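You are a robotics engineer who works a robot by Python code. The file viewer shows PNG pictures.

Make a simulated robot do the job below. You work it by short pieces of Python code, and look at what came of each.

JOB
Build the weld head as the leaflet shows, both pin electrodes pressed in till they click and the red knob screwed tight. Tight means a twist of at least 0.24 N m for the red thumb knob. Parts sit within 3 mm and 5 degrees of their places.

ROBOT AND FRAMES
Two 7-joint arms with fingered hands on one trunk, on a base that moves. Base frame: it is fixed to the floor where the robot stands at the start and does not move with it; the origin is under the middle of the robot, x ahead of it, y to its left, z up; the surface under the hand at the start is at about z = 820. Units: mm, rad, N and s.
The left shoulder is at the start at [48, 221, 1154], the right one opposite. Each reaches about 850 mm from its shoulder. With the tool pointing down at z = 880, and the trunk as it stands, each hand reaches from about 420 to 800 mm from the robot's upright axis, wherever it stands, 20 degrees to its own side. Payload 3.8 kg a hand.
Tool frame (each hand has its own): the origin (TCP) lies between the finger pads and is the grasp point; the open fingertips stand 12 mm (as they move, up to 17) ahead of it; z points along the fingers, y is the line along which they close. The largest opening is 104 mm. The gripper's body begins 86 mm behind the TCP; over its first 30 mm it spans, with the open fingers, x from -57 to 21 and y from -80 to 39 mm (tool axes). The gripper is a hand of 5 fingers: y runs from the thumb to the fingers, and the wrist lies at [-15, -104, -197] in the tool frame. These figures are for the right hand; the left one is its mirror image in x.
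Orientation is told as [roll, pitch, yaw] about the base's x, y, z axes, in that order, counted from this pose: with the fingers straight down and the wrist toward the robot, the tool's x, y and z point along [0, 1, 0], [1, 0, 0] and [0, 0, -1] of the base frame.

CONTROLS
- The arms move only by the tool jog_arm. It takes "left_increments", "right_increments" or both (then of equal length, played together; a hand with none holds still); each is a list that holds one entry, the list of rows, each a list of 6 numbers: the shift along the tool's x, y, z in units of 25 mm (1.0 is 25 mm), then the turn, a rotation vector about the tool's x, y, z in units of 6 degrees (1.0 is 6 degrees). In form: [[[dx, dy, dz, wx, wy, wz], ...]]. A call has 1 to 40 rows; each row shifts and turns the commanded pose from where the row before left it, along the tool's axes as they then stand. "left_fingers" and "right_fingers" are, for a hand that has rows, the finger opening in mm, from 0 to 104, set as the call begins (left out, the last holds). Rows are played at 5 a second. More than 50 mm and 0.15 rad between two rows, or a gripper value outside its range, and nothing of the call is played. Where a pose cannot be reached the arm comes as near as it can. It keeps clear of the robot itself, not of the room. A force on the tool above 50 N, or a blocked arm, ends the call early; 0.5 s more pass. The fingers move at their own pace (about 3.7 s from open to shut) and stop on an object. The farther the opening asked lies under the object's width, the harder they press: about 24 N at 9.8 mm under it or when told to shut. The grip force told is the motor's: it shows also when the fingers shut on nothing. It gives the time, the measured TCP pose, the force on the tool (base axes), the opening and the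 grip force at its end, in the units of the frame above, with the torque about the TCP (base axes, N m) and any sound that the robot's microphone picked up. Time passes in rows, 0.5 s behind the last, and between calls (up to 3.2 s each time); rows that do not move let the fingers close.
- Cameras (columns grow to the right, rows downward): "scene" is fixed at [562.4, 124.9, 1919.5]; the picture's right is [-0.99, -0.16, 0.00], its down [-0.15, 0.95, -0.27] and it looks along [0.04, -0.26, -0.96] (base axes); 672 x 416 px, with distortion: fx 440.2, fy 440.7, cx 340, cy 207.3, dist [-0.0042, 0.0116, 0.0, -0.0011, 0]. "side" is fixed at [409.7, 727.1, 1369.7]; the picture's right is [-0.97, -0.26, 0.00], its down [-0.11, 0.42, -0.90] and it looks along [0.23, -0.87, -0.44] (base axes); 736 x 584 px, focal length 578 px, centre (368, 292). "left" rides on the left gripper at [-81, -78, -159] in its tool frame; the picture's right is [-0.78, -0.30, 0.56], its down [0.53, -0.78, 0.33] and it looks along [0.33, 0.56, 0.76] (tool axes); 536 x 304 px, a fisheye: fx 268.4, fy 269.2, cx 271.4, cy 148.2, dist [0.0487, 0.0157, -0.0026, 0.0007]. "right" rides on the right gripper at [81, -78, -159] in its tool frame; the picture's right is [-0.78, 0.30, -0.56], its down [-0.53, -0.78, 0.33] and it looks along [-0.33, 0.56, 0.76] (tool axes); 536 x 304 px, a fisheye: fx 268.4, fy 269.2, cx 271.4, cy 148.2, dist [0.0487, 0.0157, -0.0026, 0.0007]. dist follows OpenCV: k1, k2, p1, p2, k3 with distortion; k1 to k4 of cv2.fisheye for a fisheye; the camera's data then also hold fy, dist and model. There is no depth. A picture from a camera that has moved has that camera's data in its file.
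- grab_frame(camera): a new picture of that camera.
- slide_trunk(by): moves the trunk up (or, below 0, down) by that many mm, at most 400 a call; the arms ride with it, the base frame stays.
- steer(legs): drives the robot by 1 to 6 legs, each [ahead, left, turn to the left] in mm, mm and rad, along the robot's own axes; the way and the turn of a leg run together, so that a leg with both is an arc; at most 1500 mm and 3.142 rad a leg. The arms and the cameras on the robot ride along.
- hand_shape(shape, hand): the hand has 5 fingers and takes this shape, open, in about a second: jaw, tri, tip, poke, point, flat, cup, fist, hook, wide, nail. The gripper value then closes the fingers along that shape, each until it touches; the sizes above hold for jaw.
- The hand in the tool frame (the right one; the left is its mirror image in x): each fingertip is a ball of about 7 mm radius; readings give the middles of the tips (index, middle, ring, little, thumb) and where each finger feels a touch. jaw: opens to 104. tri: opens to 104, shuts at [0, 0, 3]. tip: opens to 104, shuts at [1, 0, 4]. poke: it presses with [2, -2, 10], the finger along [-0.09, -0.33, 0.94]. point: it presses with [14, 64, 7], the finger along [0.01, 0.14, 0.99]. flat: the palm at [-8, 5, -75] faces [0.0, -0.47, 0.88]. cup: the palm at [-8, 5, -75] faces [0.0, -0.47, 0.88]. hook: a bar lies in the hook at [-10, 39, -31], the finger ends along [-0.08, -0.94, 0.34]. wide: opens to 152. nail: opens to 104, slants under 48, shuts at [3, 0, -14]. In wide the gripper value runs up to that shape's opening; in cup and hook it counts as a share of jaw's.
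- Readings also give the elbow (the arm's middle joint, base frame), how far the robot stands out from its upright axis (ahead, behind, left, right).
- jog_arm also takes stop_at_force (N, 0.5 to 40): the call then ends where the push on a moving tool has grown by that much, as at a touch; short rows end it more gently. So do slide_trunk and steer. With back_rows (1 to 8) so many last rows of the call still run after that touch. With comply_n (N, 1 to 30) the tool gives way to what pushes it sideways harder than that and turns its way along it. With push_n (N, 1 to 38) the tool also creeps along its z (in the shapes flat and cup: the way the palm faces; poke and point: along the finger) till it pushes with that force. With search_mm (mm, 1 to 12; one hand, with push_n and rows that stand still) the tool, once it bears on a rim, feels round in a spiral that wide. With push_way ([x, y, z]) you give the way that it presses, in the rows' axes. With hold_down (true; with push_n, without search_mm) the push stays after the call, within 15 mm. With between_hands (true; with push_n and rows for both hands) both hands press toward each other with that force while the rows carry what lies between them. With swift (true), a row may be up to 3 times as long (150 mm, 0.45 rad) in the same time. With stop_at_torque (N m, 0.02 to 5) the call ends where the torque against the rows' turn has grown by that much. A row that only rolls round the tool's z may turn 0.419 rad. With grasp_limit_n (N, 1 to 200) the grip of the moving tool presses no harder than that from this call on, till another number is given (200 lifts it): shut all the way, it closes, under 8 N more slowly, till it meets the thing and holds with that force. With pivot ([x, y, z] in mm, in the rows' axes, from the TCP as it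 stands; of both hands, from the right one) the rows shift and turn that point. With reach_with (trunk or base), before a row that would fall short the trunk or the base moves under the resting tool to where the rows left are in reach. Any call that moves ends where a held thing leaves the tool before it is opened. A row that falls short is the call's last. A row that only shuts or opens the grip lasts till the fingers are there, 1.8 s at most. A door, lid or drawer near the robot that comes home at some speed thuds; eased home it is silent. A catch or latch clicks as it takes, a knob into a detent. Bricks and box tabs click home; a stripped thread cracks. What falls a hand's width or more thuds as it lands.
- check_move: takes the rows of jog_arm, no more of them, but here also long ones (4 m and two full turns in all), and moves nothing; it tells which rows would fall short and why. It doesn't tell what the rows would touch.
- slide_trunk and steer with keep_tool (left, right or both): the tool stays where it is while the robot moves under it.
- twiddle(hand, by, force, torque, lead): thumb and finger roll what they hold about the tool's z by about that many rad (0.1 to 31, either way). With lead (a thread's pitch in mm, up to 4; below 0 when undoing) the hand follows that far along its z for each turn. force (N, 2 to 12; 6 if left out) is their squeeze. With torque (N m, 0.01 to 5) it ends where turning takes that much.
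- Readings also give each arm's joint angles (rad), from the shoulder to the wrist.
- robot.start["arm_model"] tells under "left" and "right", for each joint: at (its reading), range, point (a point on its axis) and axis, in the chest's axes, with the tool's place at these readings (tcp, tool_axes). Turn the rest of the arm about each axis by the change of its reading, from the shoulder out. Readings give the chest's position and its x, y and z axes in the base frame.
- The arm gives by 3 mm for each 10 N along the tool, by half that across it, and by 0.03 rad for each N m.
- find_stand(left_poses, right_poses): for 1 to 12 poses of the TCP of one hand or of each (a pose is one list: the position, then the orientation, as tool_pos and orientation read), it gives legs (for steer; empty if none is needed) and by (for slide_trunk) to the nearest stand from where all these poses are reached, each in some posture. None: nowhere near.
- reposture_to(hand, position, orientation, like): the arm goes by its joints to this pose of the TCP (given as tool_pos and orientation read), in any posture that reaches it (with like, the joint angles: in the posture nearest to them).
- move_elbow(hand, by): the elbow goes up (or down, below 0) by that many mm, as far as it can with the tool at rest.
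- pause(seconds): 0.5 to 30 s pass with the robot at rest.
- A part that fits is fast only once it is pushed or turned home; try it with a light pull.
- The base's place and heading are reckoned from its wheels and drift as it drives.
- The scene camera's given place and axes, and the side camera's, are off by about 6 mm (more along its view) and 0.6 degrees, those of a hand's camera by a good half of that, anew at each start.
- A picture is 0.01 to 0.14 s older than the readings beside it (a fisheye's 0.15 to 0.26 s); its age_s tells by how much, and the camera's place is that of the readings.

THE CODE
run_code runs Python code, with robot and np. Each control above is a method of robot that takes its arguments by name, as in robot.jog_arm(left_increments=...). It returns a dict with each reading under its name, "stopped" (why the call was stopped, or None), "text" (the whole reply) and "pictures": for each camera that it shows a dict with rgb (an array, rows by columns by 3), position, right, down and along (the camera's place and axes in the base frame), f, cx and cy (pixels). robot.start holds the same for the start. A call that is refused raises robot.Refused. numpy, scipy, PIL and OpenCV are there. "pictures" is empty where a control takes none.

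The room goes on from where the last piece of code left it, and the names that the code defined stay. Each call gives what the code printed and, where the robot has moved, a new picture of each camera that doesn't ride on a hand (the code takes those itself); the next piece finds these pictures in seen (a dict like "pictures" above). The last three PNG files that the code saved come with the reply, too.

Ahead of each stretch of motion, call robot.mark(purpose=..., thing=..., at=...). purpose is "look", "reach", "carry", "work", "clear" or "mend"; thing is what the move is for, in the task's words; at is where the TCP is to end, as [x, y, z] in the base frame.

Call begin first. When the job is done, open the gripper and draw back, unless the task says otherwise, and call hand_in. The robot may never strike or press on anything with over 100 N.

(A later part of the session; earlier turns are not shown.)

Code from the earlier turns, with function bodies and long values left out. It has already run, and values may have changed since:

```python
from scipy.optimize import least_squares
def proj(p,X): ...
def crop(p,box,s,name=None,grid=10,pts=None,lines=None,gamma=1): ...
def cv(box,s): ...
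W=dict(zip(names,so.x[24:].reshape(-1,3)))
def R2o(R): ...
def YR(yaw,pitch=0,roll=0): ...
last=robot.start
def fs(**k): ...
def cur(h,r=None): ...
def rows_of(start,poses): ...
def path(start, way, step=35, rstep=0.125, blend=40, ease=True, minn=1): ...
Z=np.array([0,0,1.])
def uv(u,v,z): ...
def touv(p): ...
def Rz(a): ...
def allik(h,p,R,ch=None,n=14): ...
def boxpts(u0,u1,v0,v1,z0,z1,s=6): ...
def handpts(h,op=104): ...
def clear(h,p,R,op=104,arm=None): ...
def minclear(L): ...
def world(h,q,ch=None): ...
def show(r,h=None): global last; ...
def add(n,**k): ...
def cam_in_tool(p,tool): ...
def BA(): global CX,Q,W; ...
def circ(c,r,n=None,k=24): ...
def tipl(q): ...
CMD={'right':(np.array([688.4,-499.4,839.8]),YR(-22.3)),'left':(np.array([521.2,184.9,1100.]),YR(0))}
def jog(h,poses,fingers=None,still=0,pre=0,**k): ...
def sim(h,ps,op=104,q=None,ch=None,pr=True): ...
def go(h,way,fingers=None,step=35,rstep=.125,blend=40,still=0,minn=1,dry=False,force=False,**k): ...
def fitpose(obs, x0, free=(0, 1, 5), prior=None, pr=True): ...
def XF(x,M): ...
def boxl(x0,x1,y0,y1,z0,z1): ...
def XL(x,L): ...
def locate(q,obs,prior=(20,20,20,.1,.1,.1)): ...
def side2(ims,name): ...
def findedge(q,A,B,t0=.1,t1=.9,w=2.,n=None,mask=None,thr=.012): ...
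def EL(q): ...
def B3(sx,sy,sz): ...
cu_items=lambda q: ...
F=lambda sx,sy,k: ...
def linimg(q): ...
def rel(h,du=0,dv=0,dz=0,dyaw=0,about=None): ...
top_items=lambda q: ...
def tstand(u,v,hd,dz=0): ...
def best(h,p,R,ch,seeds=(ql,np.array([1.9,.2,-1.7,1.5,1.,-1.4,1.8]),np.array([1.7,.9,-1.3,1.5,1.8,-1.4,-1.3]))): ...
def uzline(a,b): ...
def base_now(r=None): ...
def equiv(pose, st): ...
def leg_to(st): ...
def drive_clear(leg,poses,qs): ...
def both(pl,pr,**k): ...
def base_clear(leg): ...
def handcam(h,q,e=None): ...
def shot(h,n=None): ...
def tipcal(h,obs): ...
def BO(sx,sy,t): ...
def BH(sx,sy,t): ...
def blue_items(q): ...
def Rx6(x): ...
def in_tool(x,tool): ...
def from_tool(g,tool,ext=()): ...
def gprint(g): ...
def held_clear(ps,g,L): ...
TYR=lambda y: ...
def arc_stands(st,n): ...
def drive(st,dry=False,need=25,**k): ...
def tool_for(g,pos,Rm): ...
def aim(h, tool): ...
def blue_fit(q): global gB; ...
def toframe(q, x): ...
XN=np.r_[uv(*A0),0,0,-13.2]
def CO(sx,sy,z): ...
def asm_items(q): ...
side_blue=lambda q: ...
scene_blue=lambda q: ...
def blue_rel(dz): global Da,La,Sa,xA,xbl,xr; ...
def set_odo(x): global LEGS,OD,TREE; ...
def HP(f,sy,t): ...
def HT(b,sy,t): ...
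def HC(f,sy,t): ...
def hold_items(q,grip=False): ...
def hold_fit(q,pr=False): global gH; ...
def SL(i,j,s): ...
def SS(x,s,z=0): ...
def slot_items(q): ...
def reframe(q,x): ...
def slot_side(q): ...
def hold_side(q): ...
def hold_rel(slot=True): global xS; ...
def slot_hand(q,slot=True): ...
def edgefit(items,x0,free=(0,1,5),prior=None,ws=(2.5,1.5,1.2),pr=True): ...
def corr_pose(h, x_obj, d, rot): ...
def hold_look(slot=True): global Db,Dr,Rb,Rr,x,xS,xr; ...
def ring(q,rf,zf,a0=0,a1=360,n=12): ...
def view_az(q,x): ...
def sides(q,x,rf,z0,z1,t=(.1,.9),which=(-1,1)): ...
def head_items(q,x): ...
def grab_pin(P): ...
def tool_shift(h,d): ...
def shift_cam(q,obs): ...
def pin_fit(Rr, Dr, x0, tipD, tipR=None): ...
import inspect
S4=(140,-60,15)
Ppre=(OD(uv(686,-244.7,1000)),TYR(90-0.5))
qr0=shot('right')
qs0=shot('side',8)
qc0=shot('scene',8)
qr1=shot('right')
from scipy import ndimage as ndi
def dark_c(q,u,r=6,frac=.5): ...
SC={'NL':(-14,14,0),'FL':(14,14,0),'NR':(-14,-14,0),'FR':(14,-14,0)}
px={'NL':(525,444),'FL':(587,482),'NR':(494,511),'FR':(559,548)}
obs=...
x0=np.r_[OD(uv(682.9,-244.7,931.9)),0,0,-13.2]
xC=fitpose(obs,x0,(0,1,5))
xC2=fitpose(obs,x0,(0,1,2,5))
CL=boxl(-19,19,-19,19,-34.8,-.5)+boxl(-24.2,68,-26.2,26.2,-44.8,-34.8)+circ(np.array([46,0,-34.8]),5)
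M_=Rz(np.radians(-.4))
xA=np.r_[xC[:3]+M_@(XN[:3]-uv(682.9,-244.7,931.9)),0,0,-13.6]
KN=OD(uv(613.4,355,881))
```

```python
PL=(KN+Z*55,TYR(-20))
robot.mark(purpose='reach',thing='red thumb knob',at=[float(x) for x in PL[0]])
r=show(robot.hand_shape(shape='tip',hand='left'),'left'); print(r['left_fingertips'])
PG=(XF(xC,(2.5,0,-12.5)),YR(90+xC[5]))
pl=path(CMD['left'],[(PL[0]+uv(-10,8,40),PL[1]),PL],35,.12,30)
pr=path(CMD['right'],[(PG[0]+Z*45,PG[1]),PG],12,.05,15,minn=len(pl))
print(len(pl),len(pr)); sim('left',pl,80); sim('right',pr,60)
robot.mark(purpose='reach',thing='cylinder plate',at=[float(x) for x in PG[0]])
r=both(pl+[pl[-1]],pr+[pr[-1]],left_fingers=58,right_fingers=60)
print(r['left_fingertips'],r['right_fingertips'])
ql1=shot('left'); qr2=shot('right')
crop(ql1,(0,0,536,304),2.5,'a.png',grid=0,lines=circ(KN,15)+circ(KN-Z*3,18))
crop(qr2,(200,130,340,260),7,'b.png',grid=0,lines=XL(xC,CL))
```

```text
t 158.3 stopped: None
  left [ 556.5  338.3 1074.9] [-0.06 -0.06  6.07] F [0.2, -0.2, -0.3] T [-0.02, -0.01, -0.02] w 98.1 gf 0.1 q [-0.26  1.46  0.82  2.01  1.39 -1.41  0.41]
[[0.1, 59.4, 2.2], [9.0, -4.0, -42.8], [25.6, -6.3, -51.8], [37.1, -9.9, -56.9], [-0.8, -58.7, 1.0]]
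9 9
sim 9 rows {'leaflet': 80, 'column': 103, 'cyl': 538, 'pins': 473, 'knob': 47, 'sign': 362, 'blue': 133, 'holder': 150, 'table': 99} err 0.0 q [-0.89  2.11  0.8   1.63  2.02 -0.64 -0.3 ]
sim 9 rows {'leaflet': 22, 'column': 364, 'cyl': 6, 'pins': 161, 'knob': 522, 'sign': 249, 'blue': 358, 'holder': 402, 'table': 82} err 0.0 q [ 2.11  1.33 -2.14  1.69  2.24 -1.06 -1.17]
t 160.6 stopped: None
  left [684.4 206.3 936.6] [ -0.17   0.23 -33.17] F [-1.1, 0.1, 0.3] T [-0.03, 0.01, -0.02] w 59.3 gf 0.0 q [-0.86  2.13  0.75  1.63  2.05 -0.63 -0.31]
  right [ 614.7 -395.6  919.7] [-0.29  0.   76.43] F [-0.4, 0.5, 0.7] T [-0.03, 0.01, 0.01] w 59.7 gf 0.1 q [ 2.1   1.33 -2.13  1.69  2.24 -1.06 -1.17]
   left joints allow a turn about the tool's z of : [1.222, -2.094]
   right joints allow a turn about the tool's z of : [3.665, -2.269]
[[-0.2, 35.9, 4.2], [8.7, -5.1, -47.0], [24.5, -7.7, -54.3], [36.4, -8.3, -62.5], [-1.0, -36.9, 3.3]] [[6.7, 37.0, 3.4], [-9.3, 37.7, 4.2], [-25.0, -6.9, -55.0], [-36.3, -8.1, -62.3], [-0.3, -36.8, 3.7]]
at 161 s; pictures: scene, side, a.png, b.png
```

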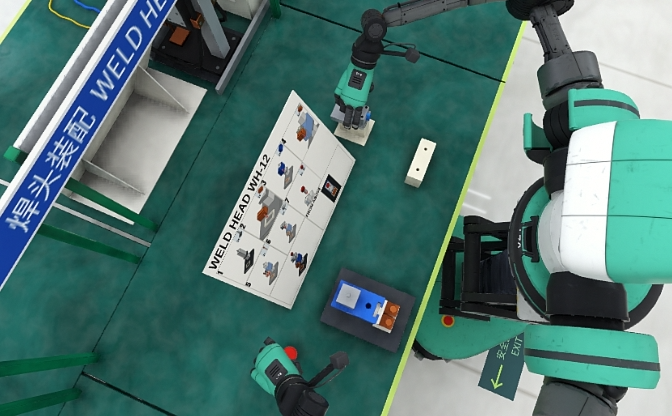

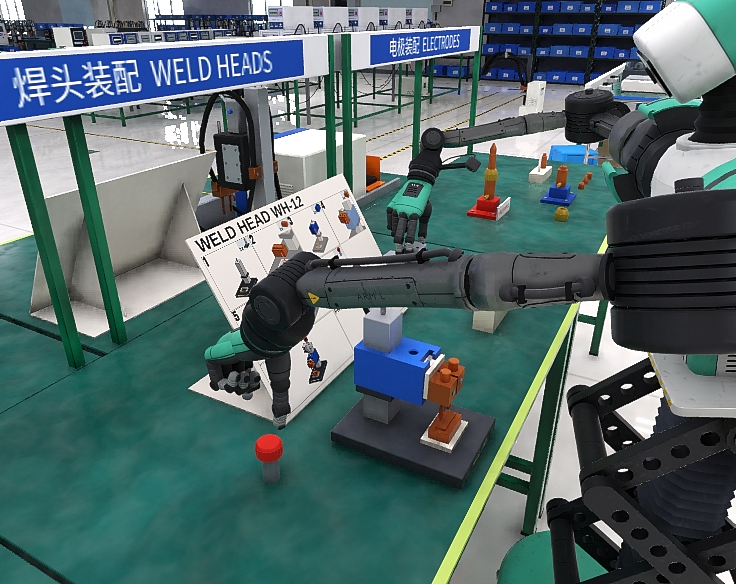

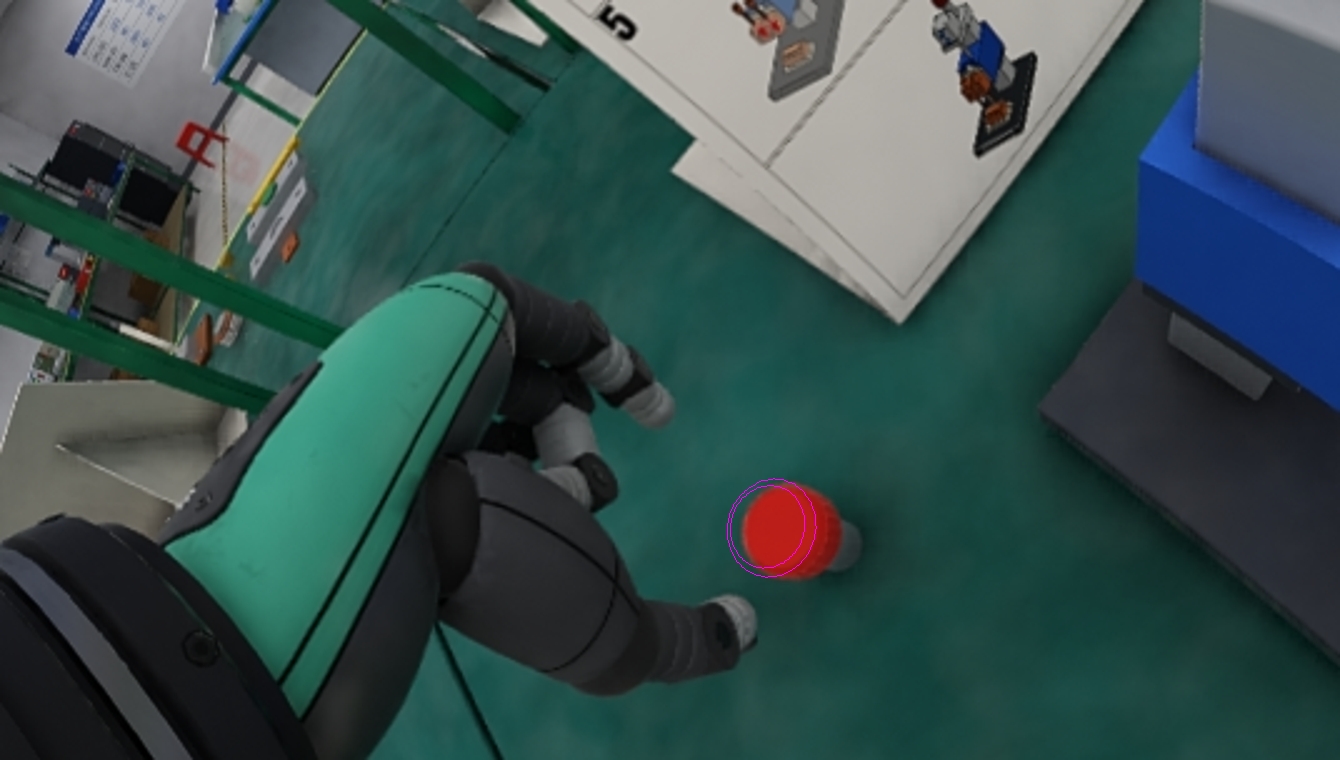

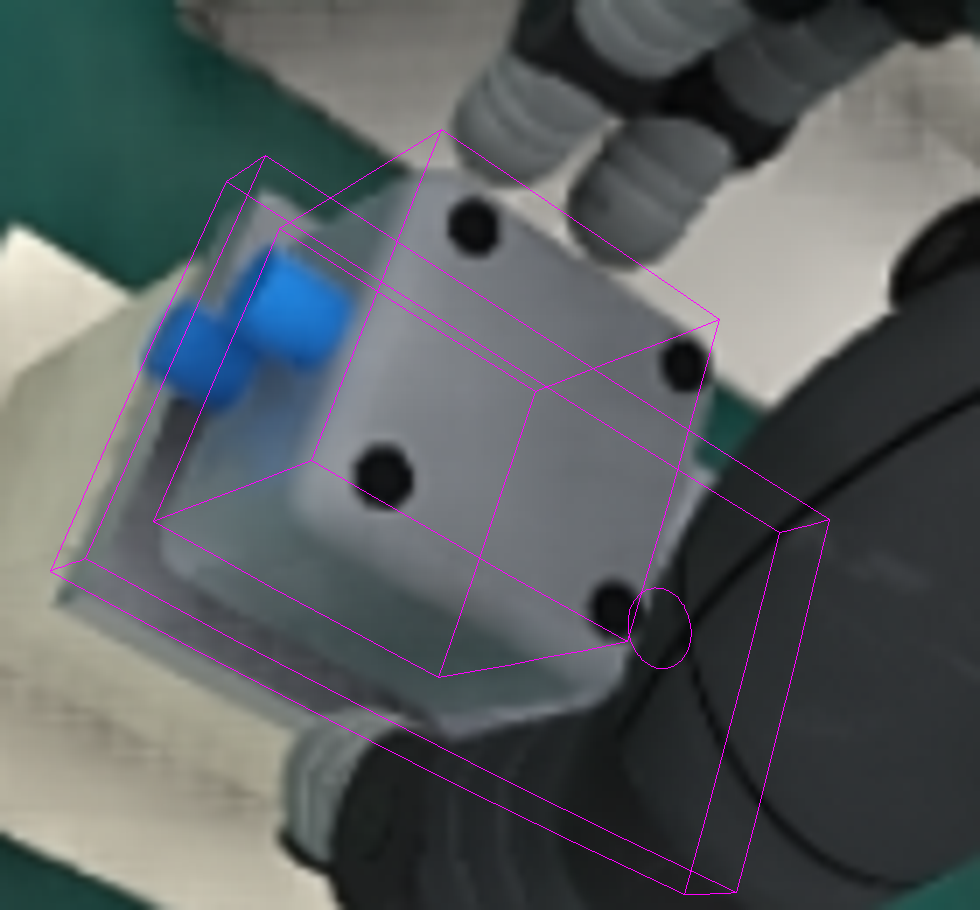

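```python
c_=cv((200,130,340,260),7)
px={'NL':(473,227),'FL':(683,364),'NR':(383,477),'FR':(615,609)}
def cpx(u,box,s): return np.array(u)/s-.5+np.array(box[:2])
obs=[(qr2,SC[k],cpx(px[k],(200,130),7)) for k in SC]
xC1=fitpose(obs,xC,(0,1,5)); print(touv(xC1[:3]),touv(cur('right')[0])); gprint(in_tool(xC1,qr2['tool']))
xC2=fitpose(obs,xC,(0,1,2,5)); print(touv(xC2[:3]))
# knob: silhouette fit of the red head
def redness(q):
    a=np.asarray(q['rgb'],float); return a[...,0]-a[...,1]
def red_outline(q,c,rmax,n=48,bg=None):
    Rr=redness(q); out=[]
    for a in np.linspace(0,2*np.pi,n,endpoint=False):
        d=np.array([np.cos(a),np.sin(a)]); t=np.arange(0,rmax,.1); v=ndi.map_coordinates(Rr,[c[1]+t*d[1],c[0]+t*d[0]],order=1)
        i=np.argmax(v<35)
        if i<30 or i>len(t)-30: continue
        th=(v[i-25]+v[i+25])/2; j=i-25+np.argmax(v[i-25:]<th); out.append(c+t[j]*d)
    return np.array(out)
from scipy.spatial import ConvexHull
def knob_pts(e):
    r,r0,h0,h1=e; t=np.linspace(0,2*np.pi,72,endpoint=False); C_=np.c_[np.cos(t),np.sin(t),0*t]
    return np.r_[C_*r0,C_*r-Z*h0,C_*r-Z*h1]
def sil_res(q,U,X):
    H=ConvexHull(proj(q,X)); return (U@H.equations[:,:2].T+H.equations[:,2]).max(1)
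Us=red_outline(qs0,np.array([268.5,448.]),22); Uc=red_outline(qc0,np.array([289,354.]),14); Ul=red_outline(ql1,np.array([316,212.]),30)
f=lambda y:np.r_[sil_res(qs0,Us,y[:3]+knob_pts(y[3:7])),sil_res(qc0,Uc,y[:3]+knob_pts(y[3:7])),sil_res(ql1,Ul,np.r_[y[7:9],y[2]]+knob_pts(y[3:7])),(y[3]-y[4]-3.3)*2,(y[5]-3.3)*1]
s=least_squares(f,np.r_[uv(613.4,355,881),17.5,14.5,3,22,KN[:2]],loss='soft_l1',f_scale=.4); print(touv(s.x[:3]),s.x[3:7],touv(np.r_[s.x[7:9],s.x[2]]),np.abs(s.fun).mean())
KE=s.x[3:7]; KN1=np.r_[s.x[7:9],s.x[2]]; KW=s.x[:3]
KL=circ(np.zeros(3),KE[1])+circ(-Z*KE[2],KE[0])+circ(-Z*KE[3],KE[0])+circ(-Z*58,11)
qs1=shot('side'); qc1=shot('scene')
pL,RL=cur('left'); tips=pL+np.array(last['left_fingertips'])@RL.T
crop(ql1,(240,140,360,270),7,'a.png',grid=0,lines=[(a+KN1,b+KN1) for a,b in KL]+sum([circ(t,7,t-ql1['position']) for t in tips[[0,4]]],[]))
crop(qs1,(220,380,320,495),8,'b.png',grid=0,gamma=.7,lines=[(a+KW,b+KW) for a,b in KL]+sum([circ(t+KW-KN1,7,t-qs1['position']) for t in tips[[0,4]]],[]))
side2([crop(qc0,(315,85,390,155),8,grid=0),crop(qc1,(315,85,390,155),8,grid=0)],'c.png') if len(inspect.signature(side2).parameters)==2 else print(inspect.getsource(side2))
```

```text
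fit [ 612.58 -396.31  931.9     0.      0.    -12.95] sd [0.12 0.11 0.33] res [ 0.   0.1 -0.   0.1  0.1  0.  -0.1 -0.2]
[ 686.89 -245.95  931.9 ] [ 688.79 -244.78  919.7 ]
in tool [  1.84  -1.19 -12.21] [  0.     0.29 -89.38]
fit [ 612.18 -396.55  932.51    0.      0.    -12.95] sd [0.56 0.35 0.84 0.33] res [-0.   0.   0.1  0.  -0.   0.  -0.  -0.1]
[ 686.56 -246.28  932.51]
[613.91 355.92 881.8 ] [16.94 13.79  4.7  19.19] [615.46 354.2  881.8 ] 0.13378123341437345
at 161 s; pictures: a.png, b.png, c.png
```

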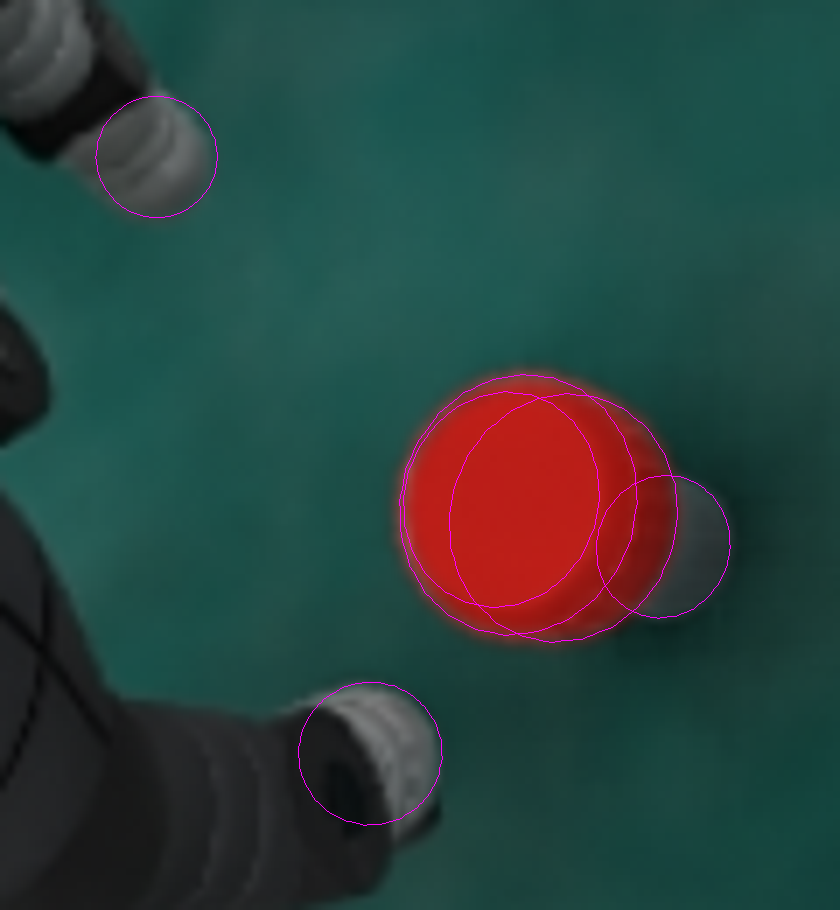

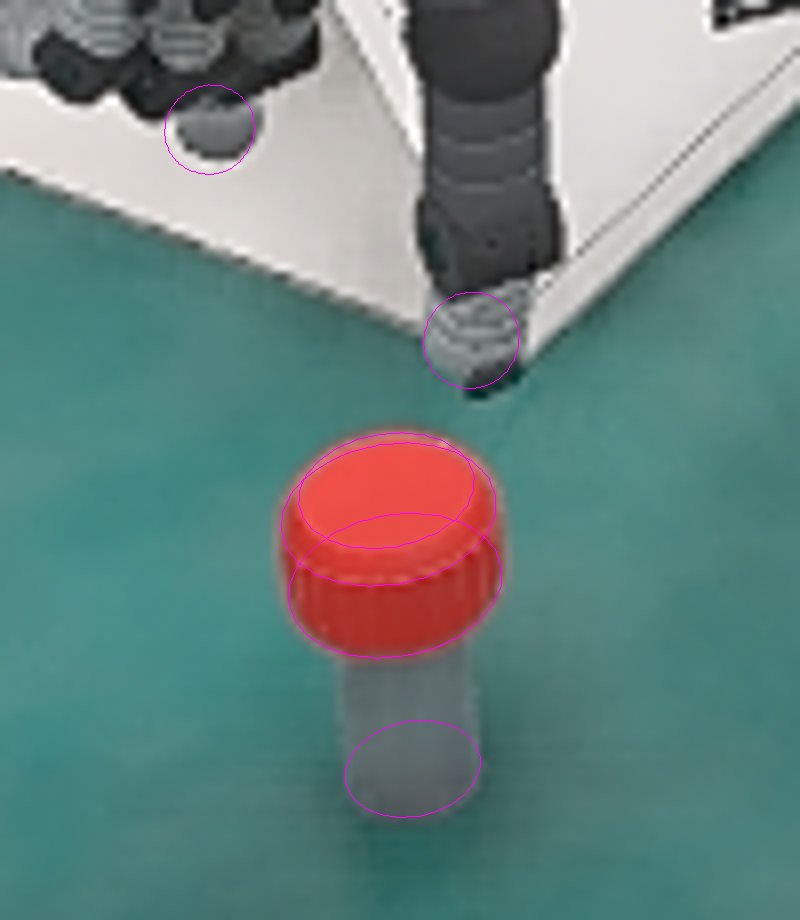

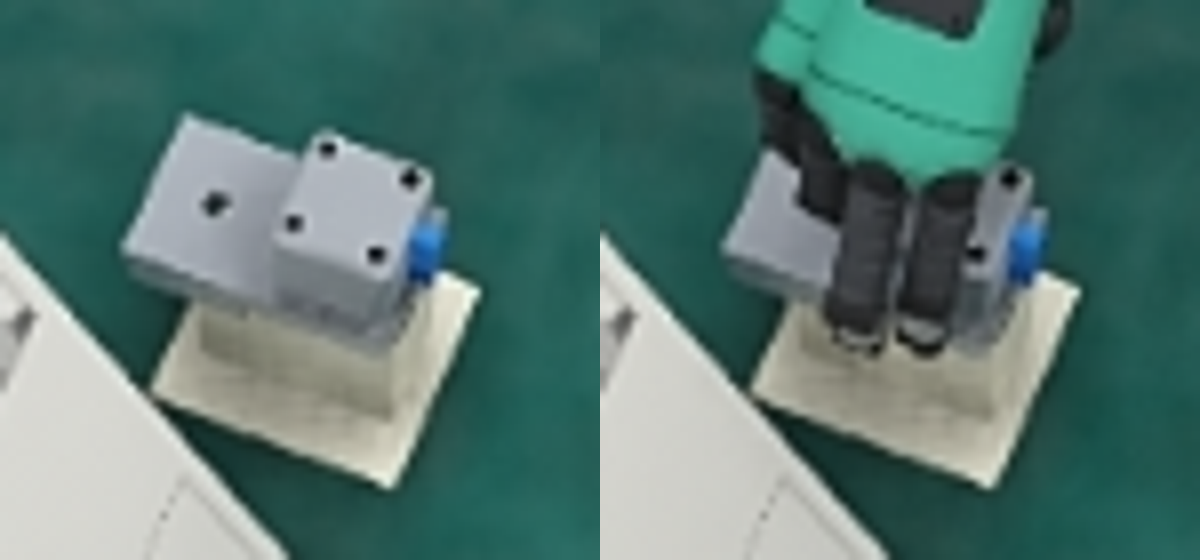

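```python
xC=xC1.copy()
xA=np.r_[XN[:3]+uv(2.6,-1.6,0),0,0,-13.0]; set_odo(xA)
RLg=TYR(-20); PLg=(KN1+uv(.5,0,-8.5)+RLg@np.array([.6,0,0])-(cur('left')[0]-CMD['left'][0])*.5,RLg)
pl=path(CMD['left'],[(PLg[0]+Z*30,RLg),PLg],13,.1,10)
pr=[rel('right',dv=-1.1,dyaw=.5)]
print(len(pl)); sim('left',pl,52)
robot.mark(purpose='reach',thing='red thumb knob',at=[float(x) for x in PLg[0]])
r=both(pl+[pl[-1]],pr,left_fingers=50,right_fingers=0)
print(r['left_fingertips'],r['right_fingertips'])
ql2=shot('left'); qr3=shot('right'); qs2=shot('side')
def fit_knob(q,x0,n=48):
    c=proj(q,x0-Z*8)[0]; U=red_outline(q,c,45 if 'tool' in q else 30,n)
    s=least_squares(lambda y:sil_res(q,U,np.r_[y,x0[2]]+knob_pts(KE)),x0[:2],loss='cauchy',f_scale=.5); return np.r_[s.x,x0[2]]
KN2=fit_knob(ql2,KN1); pL,RL=cur('left'); print(touv(KN2),'in tool',RL.T@(KN2-pL))
tips=pL+np.array(last['left_fingertips'])@RL.T
side2([crop(ql2,(220,130,340,260),6,grid=0,gamma=.7,lines=[(a+KN2,b+KN2) for a,b in KL]+sum([circ(t,7,t-ql2['position']) for t in tips[[0,4]]],[])),
crop(qs2,(220,380,320,510),6,grid=0,gamma=.7,lines=[(a+KW,b+KW) for a,b in KL]+sum([circ(t+KW-KN2,7,t-qs1['position']) for t in tips[[0,4]]],[]))],'a.png')
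crop(qr3,(180,120,340,280),6,'b.png',grid=0,lines=XL(xC,CL))
```

```text
7
sim 7 rows {'leaflet': 65, 'column': 74, 'cyl': 531, 'pins': 454, 'knob': 4, 'sign': 358, 'blue': 87, 'holder': 105, 'table': 36} err 0.0 q [-0.98  2.15  0.71  1.61  2.06 -0.47 -0.35]
t 162.6 stopped: None
  left [680.9 204.8 873. ] [ -0.06   0.17 -33.17] F [1.2, -0.6, 0.6] T [0.02, -0.02, 0.01] w 49.6 gf 0.0 q [-0.96  2.16  0.69  1.61  2.07 -0.47 -0.35]
  right [ 614.5 -395.3  918.7] [-0.17 -0.11 76.95] F [0.8, -0.1, -0.1] T [-0.01, -0.01, -0.01] w 34.8 gf 24.5 q [ 2.1   1.33 -2.12  1.68  2.24 -1.07 -1.18]
   right_touch : [[7.7, 20.4, 3.7], [-9.0, 21.7, 3.0], None, None, [0.3, -20.7, 2.5]]
   left joints allow a turn about the tool's z of : [0.873, 0.0]
   right joints allow a turn about the tool's z of : [3.665, -2.269]
[[0.5, 31.5, 3.8], [8.7, -5.1, -47.0], [24.5, -7.7, -54.3], [37.5, -7.6, -61.8], [-0.2, -33.1, 3.3]] [[8.0, 24.7, 4.0], [-9.3, 24.6, 3.0], [-25.4, -6.7, -61.9], [-35.7, -7.8, -68.5], [-0.1, -26.4, 3.5]]
[616.19 355.31 881.8 ] in tool [ 0.41 -0.13 -8.8 ]
at 163 s; pictures: scene, side, a.png, b.png
```

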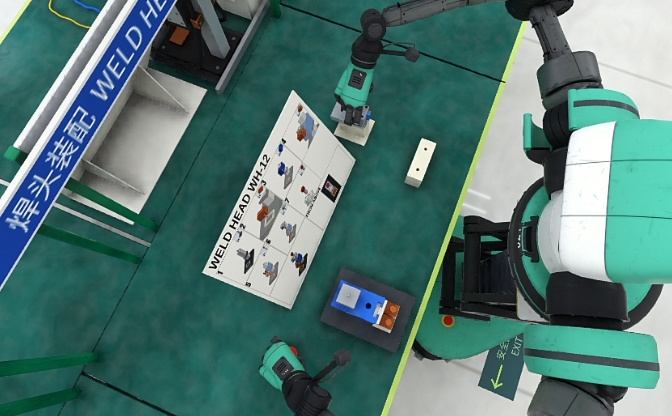

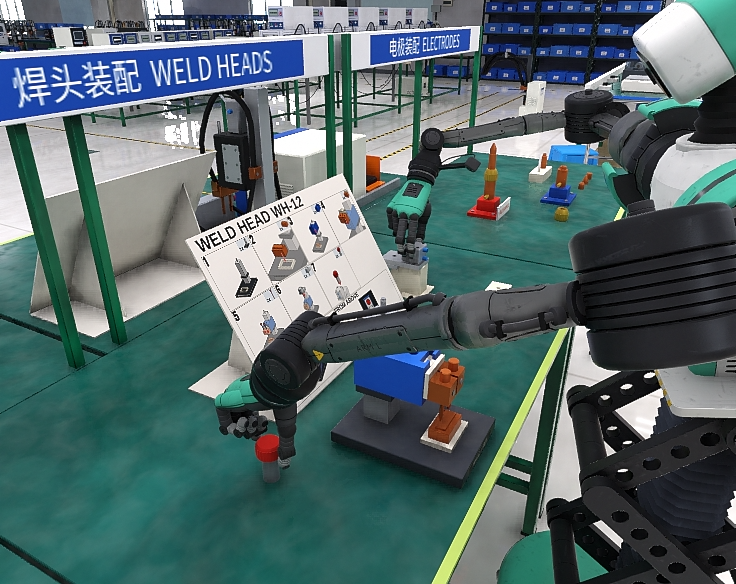

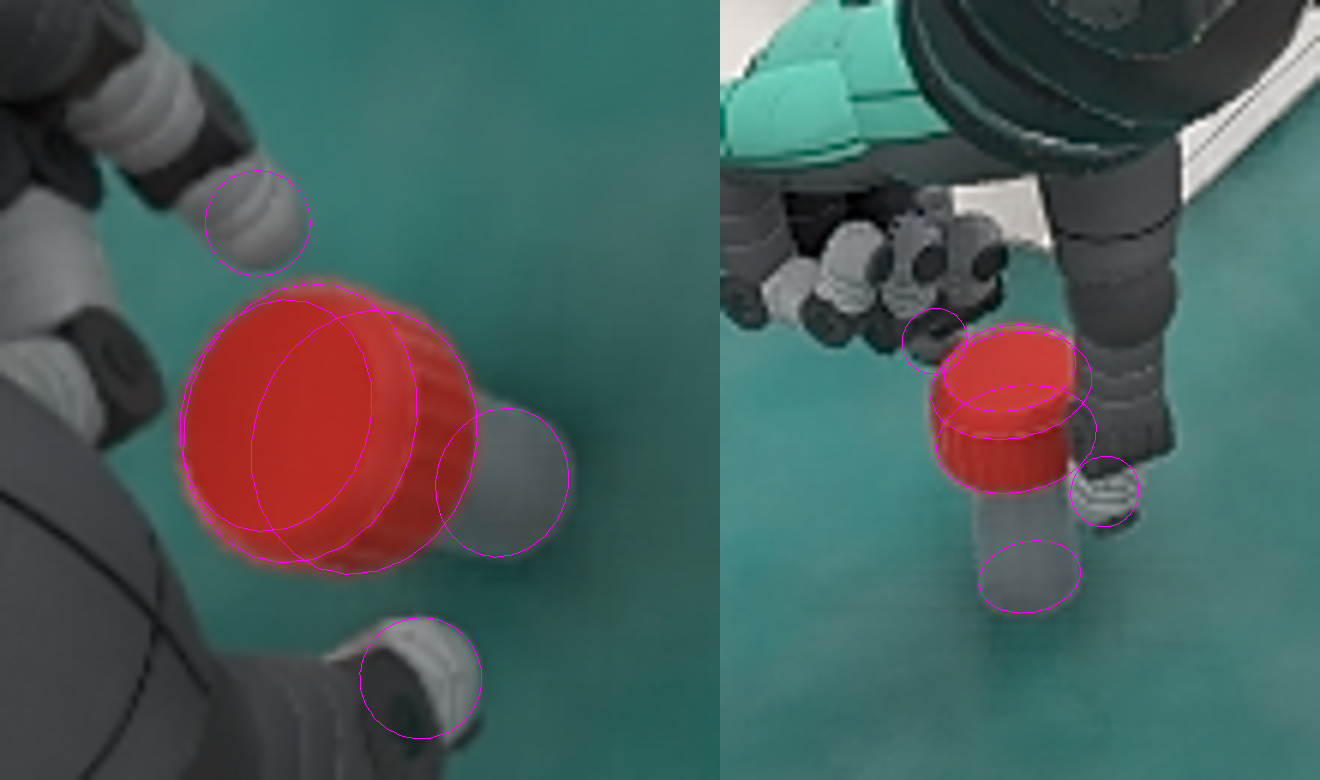

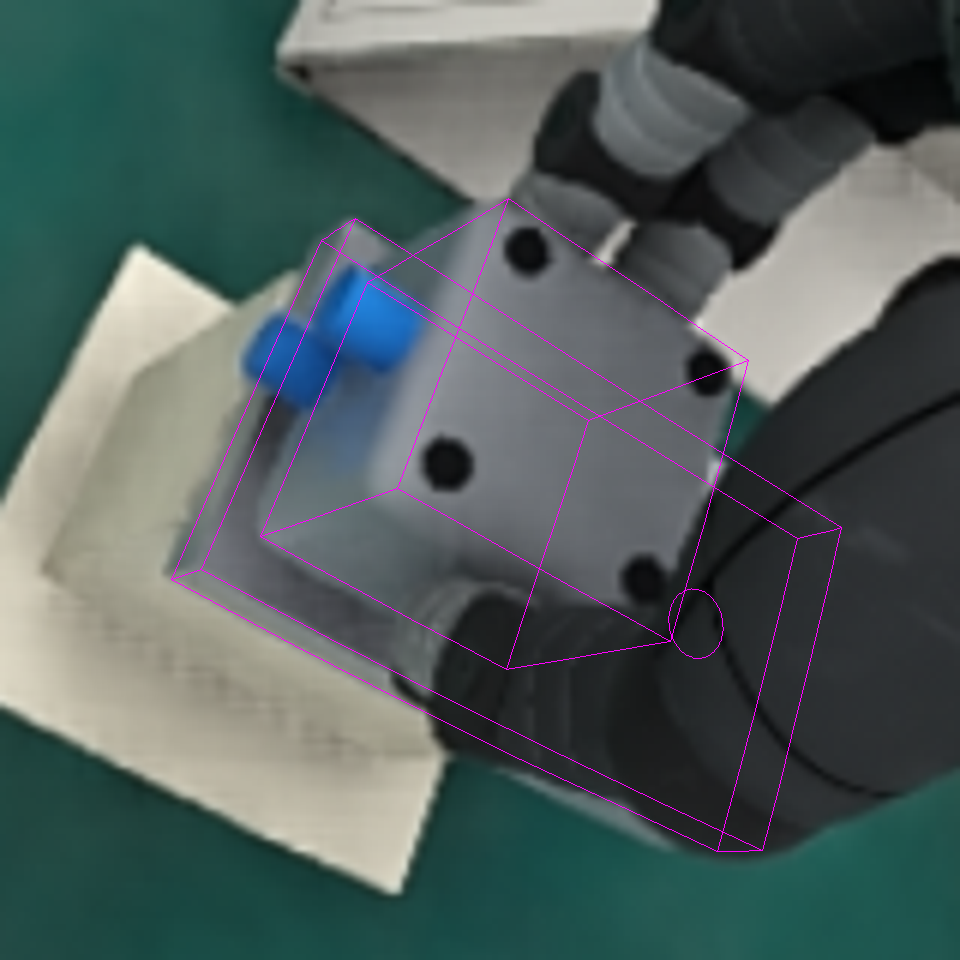

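```python
pr=[rel('right',dz=d) for d in (1.5,4,8,13,19,25)]
pl=[CMD['left']]
robot.mark(purpose='carry',thing='cylinder plate',at=[float(x) for x in pr[-1][0]+Z*60])
r=both(pl,pr,left_fingers=26)
print(r['left_fingertips'],r['right_fingertips'])
ql3=shot('left'); qr4=shot('right'); qs3=shot('side')
side2([crop(ql3,(220,130,340,260),6,grid=0,gamma=.7,lines=[(a+KN2,b+KN2) for a,b in KL]),crop(qr4,(180,130,340,260),6,grid=0)],'a.png')
crop(qs3,(375,200,445,310),9,'b.png',grid=0)
```

```text
t 164.3 stopped: None
  left [681.1 204.6 873.1] [ -0.06   0.17 -33.17] F [0.4, 0.2, 0.1] T [0.0, -0.01, 0.03] w 28.3 gf 8.1 q [-0.96  2.16  0.69  1.61  2.07 -0.47 -0.35]
  right [ 612.5 -396.   943.7] [-0.17 -0.23 76.95] F [1.0, 0.8, -3.4] T [0.0, 0.01, -0.01] w 33.7 gf 24.4 q [ 2.13  1.35 -2.09  1.7   2.23 -1.13 -1.13]
   left_touch : [[-0.3, 16.8, 4.6], None, None, None, [-1.1, -15.6, 3.2]]
   right_touch : [[8.2, 20.7, 4.0], [-8.6, 21.0, 4.3], None, None, [0.1, -21.1, 3.1]]
   left joints allow a turn about the tool's z of : [0.873, 0.0]
   right joints allow a turn about the tool's z of : [3.665, -2.269]
[[-0.3, 21.6, 4.1], [8.1, -2.6, -55.6], [25.2, -6.7, -62.5], [36.2, -6.5, -68.3], [0.3, -21.4, 3.2]] [[8.9, 25.0, 4.3], [-8.9, 25.3, 4.4], [-25.0, -5.8, -64.7], [-37.1, -6.0, -69.9], [-0.1, -26.4, 3.5]]
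at 164 s; pictures: scene, side, a.png, b.png
```

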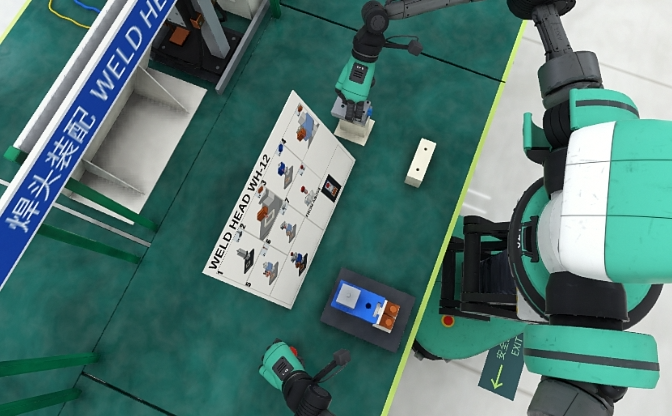

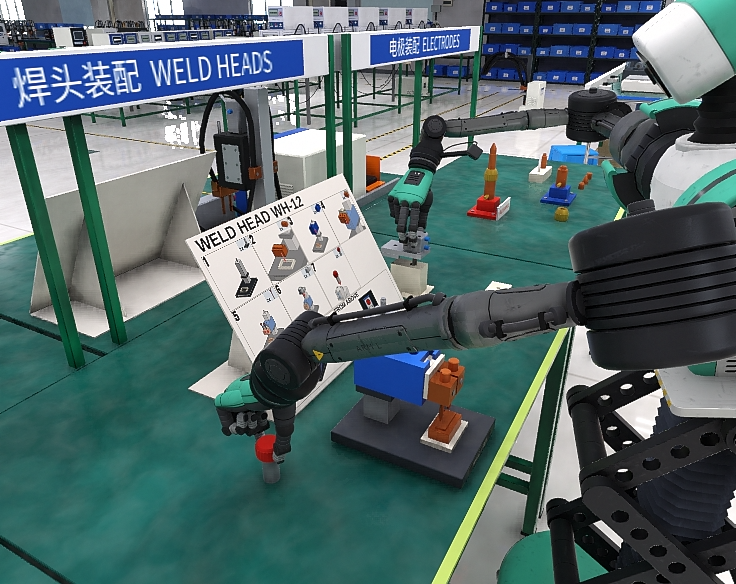

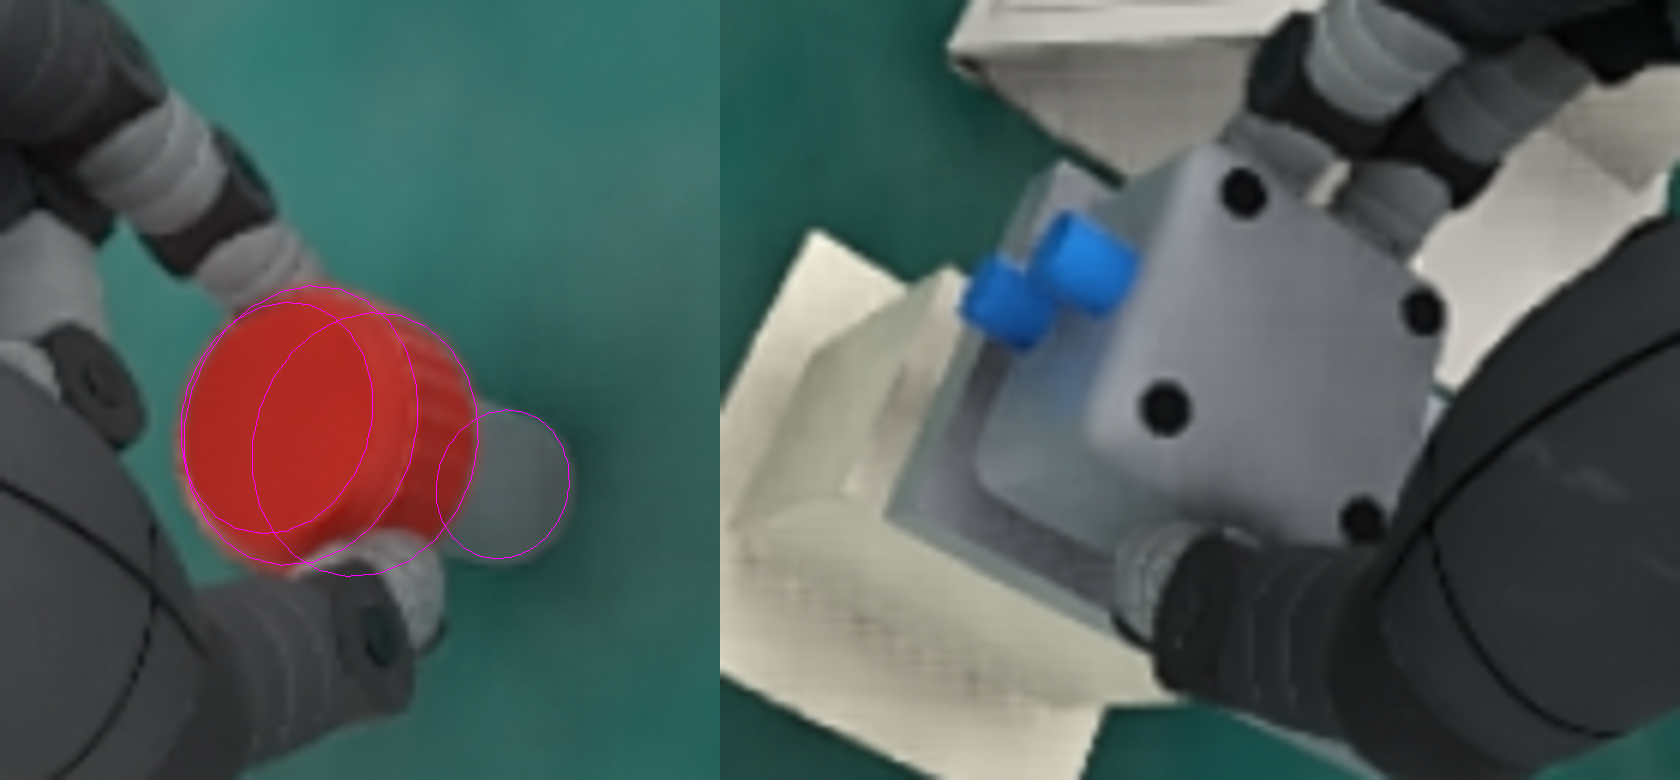

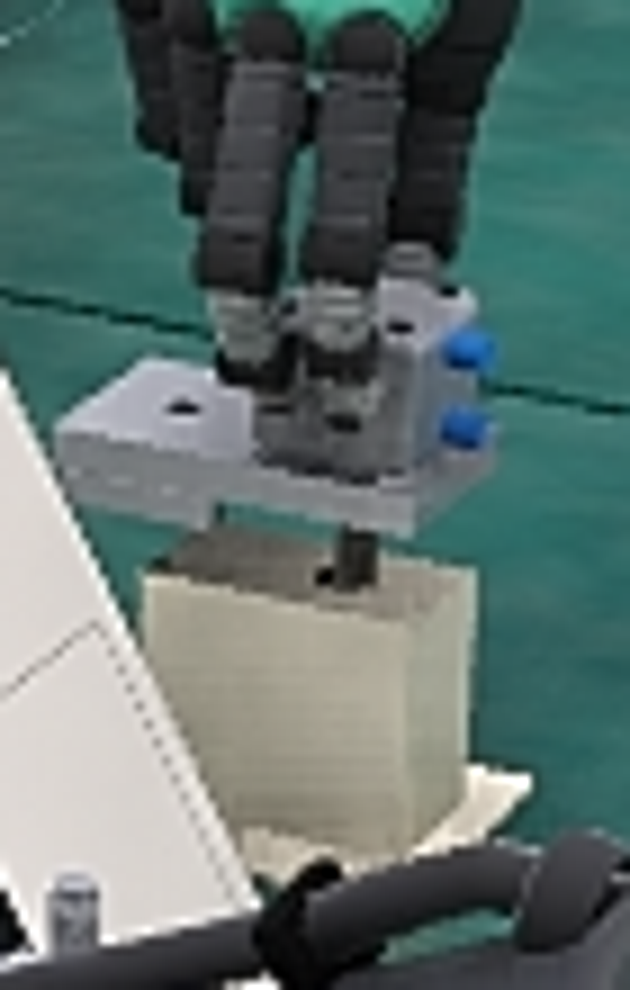

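```python
def fit_cyl(q,x0,free=(0,1,2,3,4,5),prior=(5,5,1.5,2,2,2)):
    obs=[(q,SC[k],dark_c(q,proj(q,XF(x0,SC[k]))[0],7)) for k in ('NL','NR','FL','FR')]
    return fitpose(obs,x0,free,prior),obs
gC=in_tool(xC,qr3['tool']); gprint(gC)
CLr=CL+boxl(-5,5,-5,5,-46.8-62,-46.8)+boxl(25,68,-26.2,26.2,-55,-44.8)
Pp=tool_for(gC,XF(xA,(-46,0,46.8+48)),Rx6(xA)); print(touv(Pp[0]),np.degrees(R2o(Pp[1])))
Pp=(Pp[0],YR(np.degrees(R2o(Pp[1]))[2]))
p,R=CMD['right']
pr=[rel('right',du=1.2,dz=d) for d in (6,15,26,39,54)]
pr+=path(pr[-1],[(uv(670,-238,1035),R),(uv(590,-140,1085),R),(uv(505,90,1100),Pp[1]),Pp],34,.1,45)
pl=path(CMD['left'],[rel('left',dz=8)],3,.1,0,ease=False)
pl=[CMD['left']]+pl+path(pl[-1],[(uv(612,352,1112),TYR(-20))],17,.1,0)
print(len(pr),len(pl)); sim('right',pr,40); print(held_clear(pr[5:],gC,CLr)); sim('left',pl,35)
robot.mark(purpose='carry',thing='cylinder plate',at=[float(x) for x in Pp[0]])
r=both(pl,pr+[pr[-1]]*2,left_fingers=21)
ql4=shot('left'); qr5=shot('right'); qs4=shot('side',8); qc4=shot('scene')
crop(qr5,(100,90,380,290),4.5,'a.png',grid=0)
crop(qs4,(330,200,480,390),6,'b.png',grid=0)
crop(ql4,(0,0,536,304),2.5,'c.png',grid=0,gamma=.8)
```

```text
in tool [  1.61  -1.39 -13.21] [ -0.11   0.17 -89.9 ]
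[ 494.14  191.26 1087.4 ] [-0.17 -0.11 76.9 ]
23 20
sim 23 rows {'leaflet': 26, 'column': 50, 'cyl': 5, 'pins': 170, 'knob': 238, 'sign': 261, 'blue': 113, 'holder': 126, 'table': 113} err 0.0 q [ 2.3   0.25 -1.8   1.69  2.09 -0.81  0.07]
{'leaflet': 48, 'column': 17, 'cyl': 1, 'pins': 114, 'knob': 203, 'sign': 347, 'blue': 30, 'holder': 46, 'table': 92}
sim 20 rows {'leaflet': 65, 'column': 74, 'cyl': 531, 'pins': 454, 'knob': -4, 'sign': 325, 'blue': 87, 'holder': 105, 'table': 36} err 0.0 q [-0.62  2.13  0.93  1.55  2.11 -1.04 -0.25]
t 170.0 stopped: None
  left [ 677.5  200.  1111.8] [ -0.06   0.17 -33.17] F [0.1, -0.1, -1.7] T [-0.01, -0.02, 0.01] w 26.1 gf 12.9 q [-0.55  2.17  0.82  1.55  2.19 -0.99 -0.27]
  right [ 526.3   71.6 1087. ] [ 0.   -0.23 76.89] F [0.0, 0.0, -3.1] T [0.02, 0.03, -0.01] w 32.6 gf 23.3 q [ 2.33  0.25 -1.84  1.7   2.13 -0.77  0.05]
   left_mean force : [0.14, -0.15, -0.87]
   left_touch : [[-0.1, 16.3, 4.1], None, None, None, [-1.3, -15.6, 2.4]]
   right_mean force : [-0.18, 0.41, -3.41]
   right_touch : [[7.7, 20.4, 4.4], [-8.8, 21.5, 3.3], None, None, [-1.1, -21.3, 2.7]]
   left joints allow a turn about the tool's z of : [1.222, -2.094]
   right joints allow a turn about the tool's z of : [1.222, -1.745]
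at 170 s; pictures: scene, side, a.png, b.png, c.png
```

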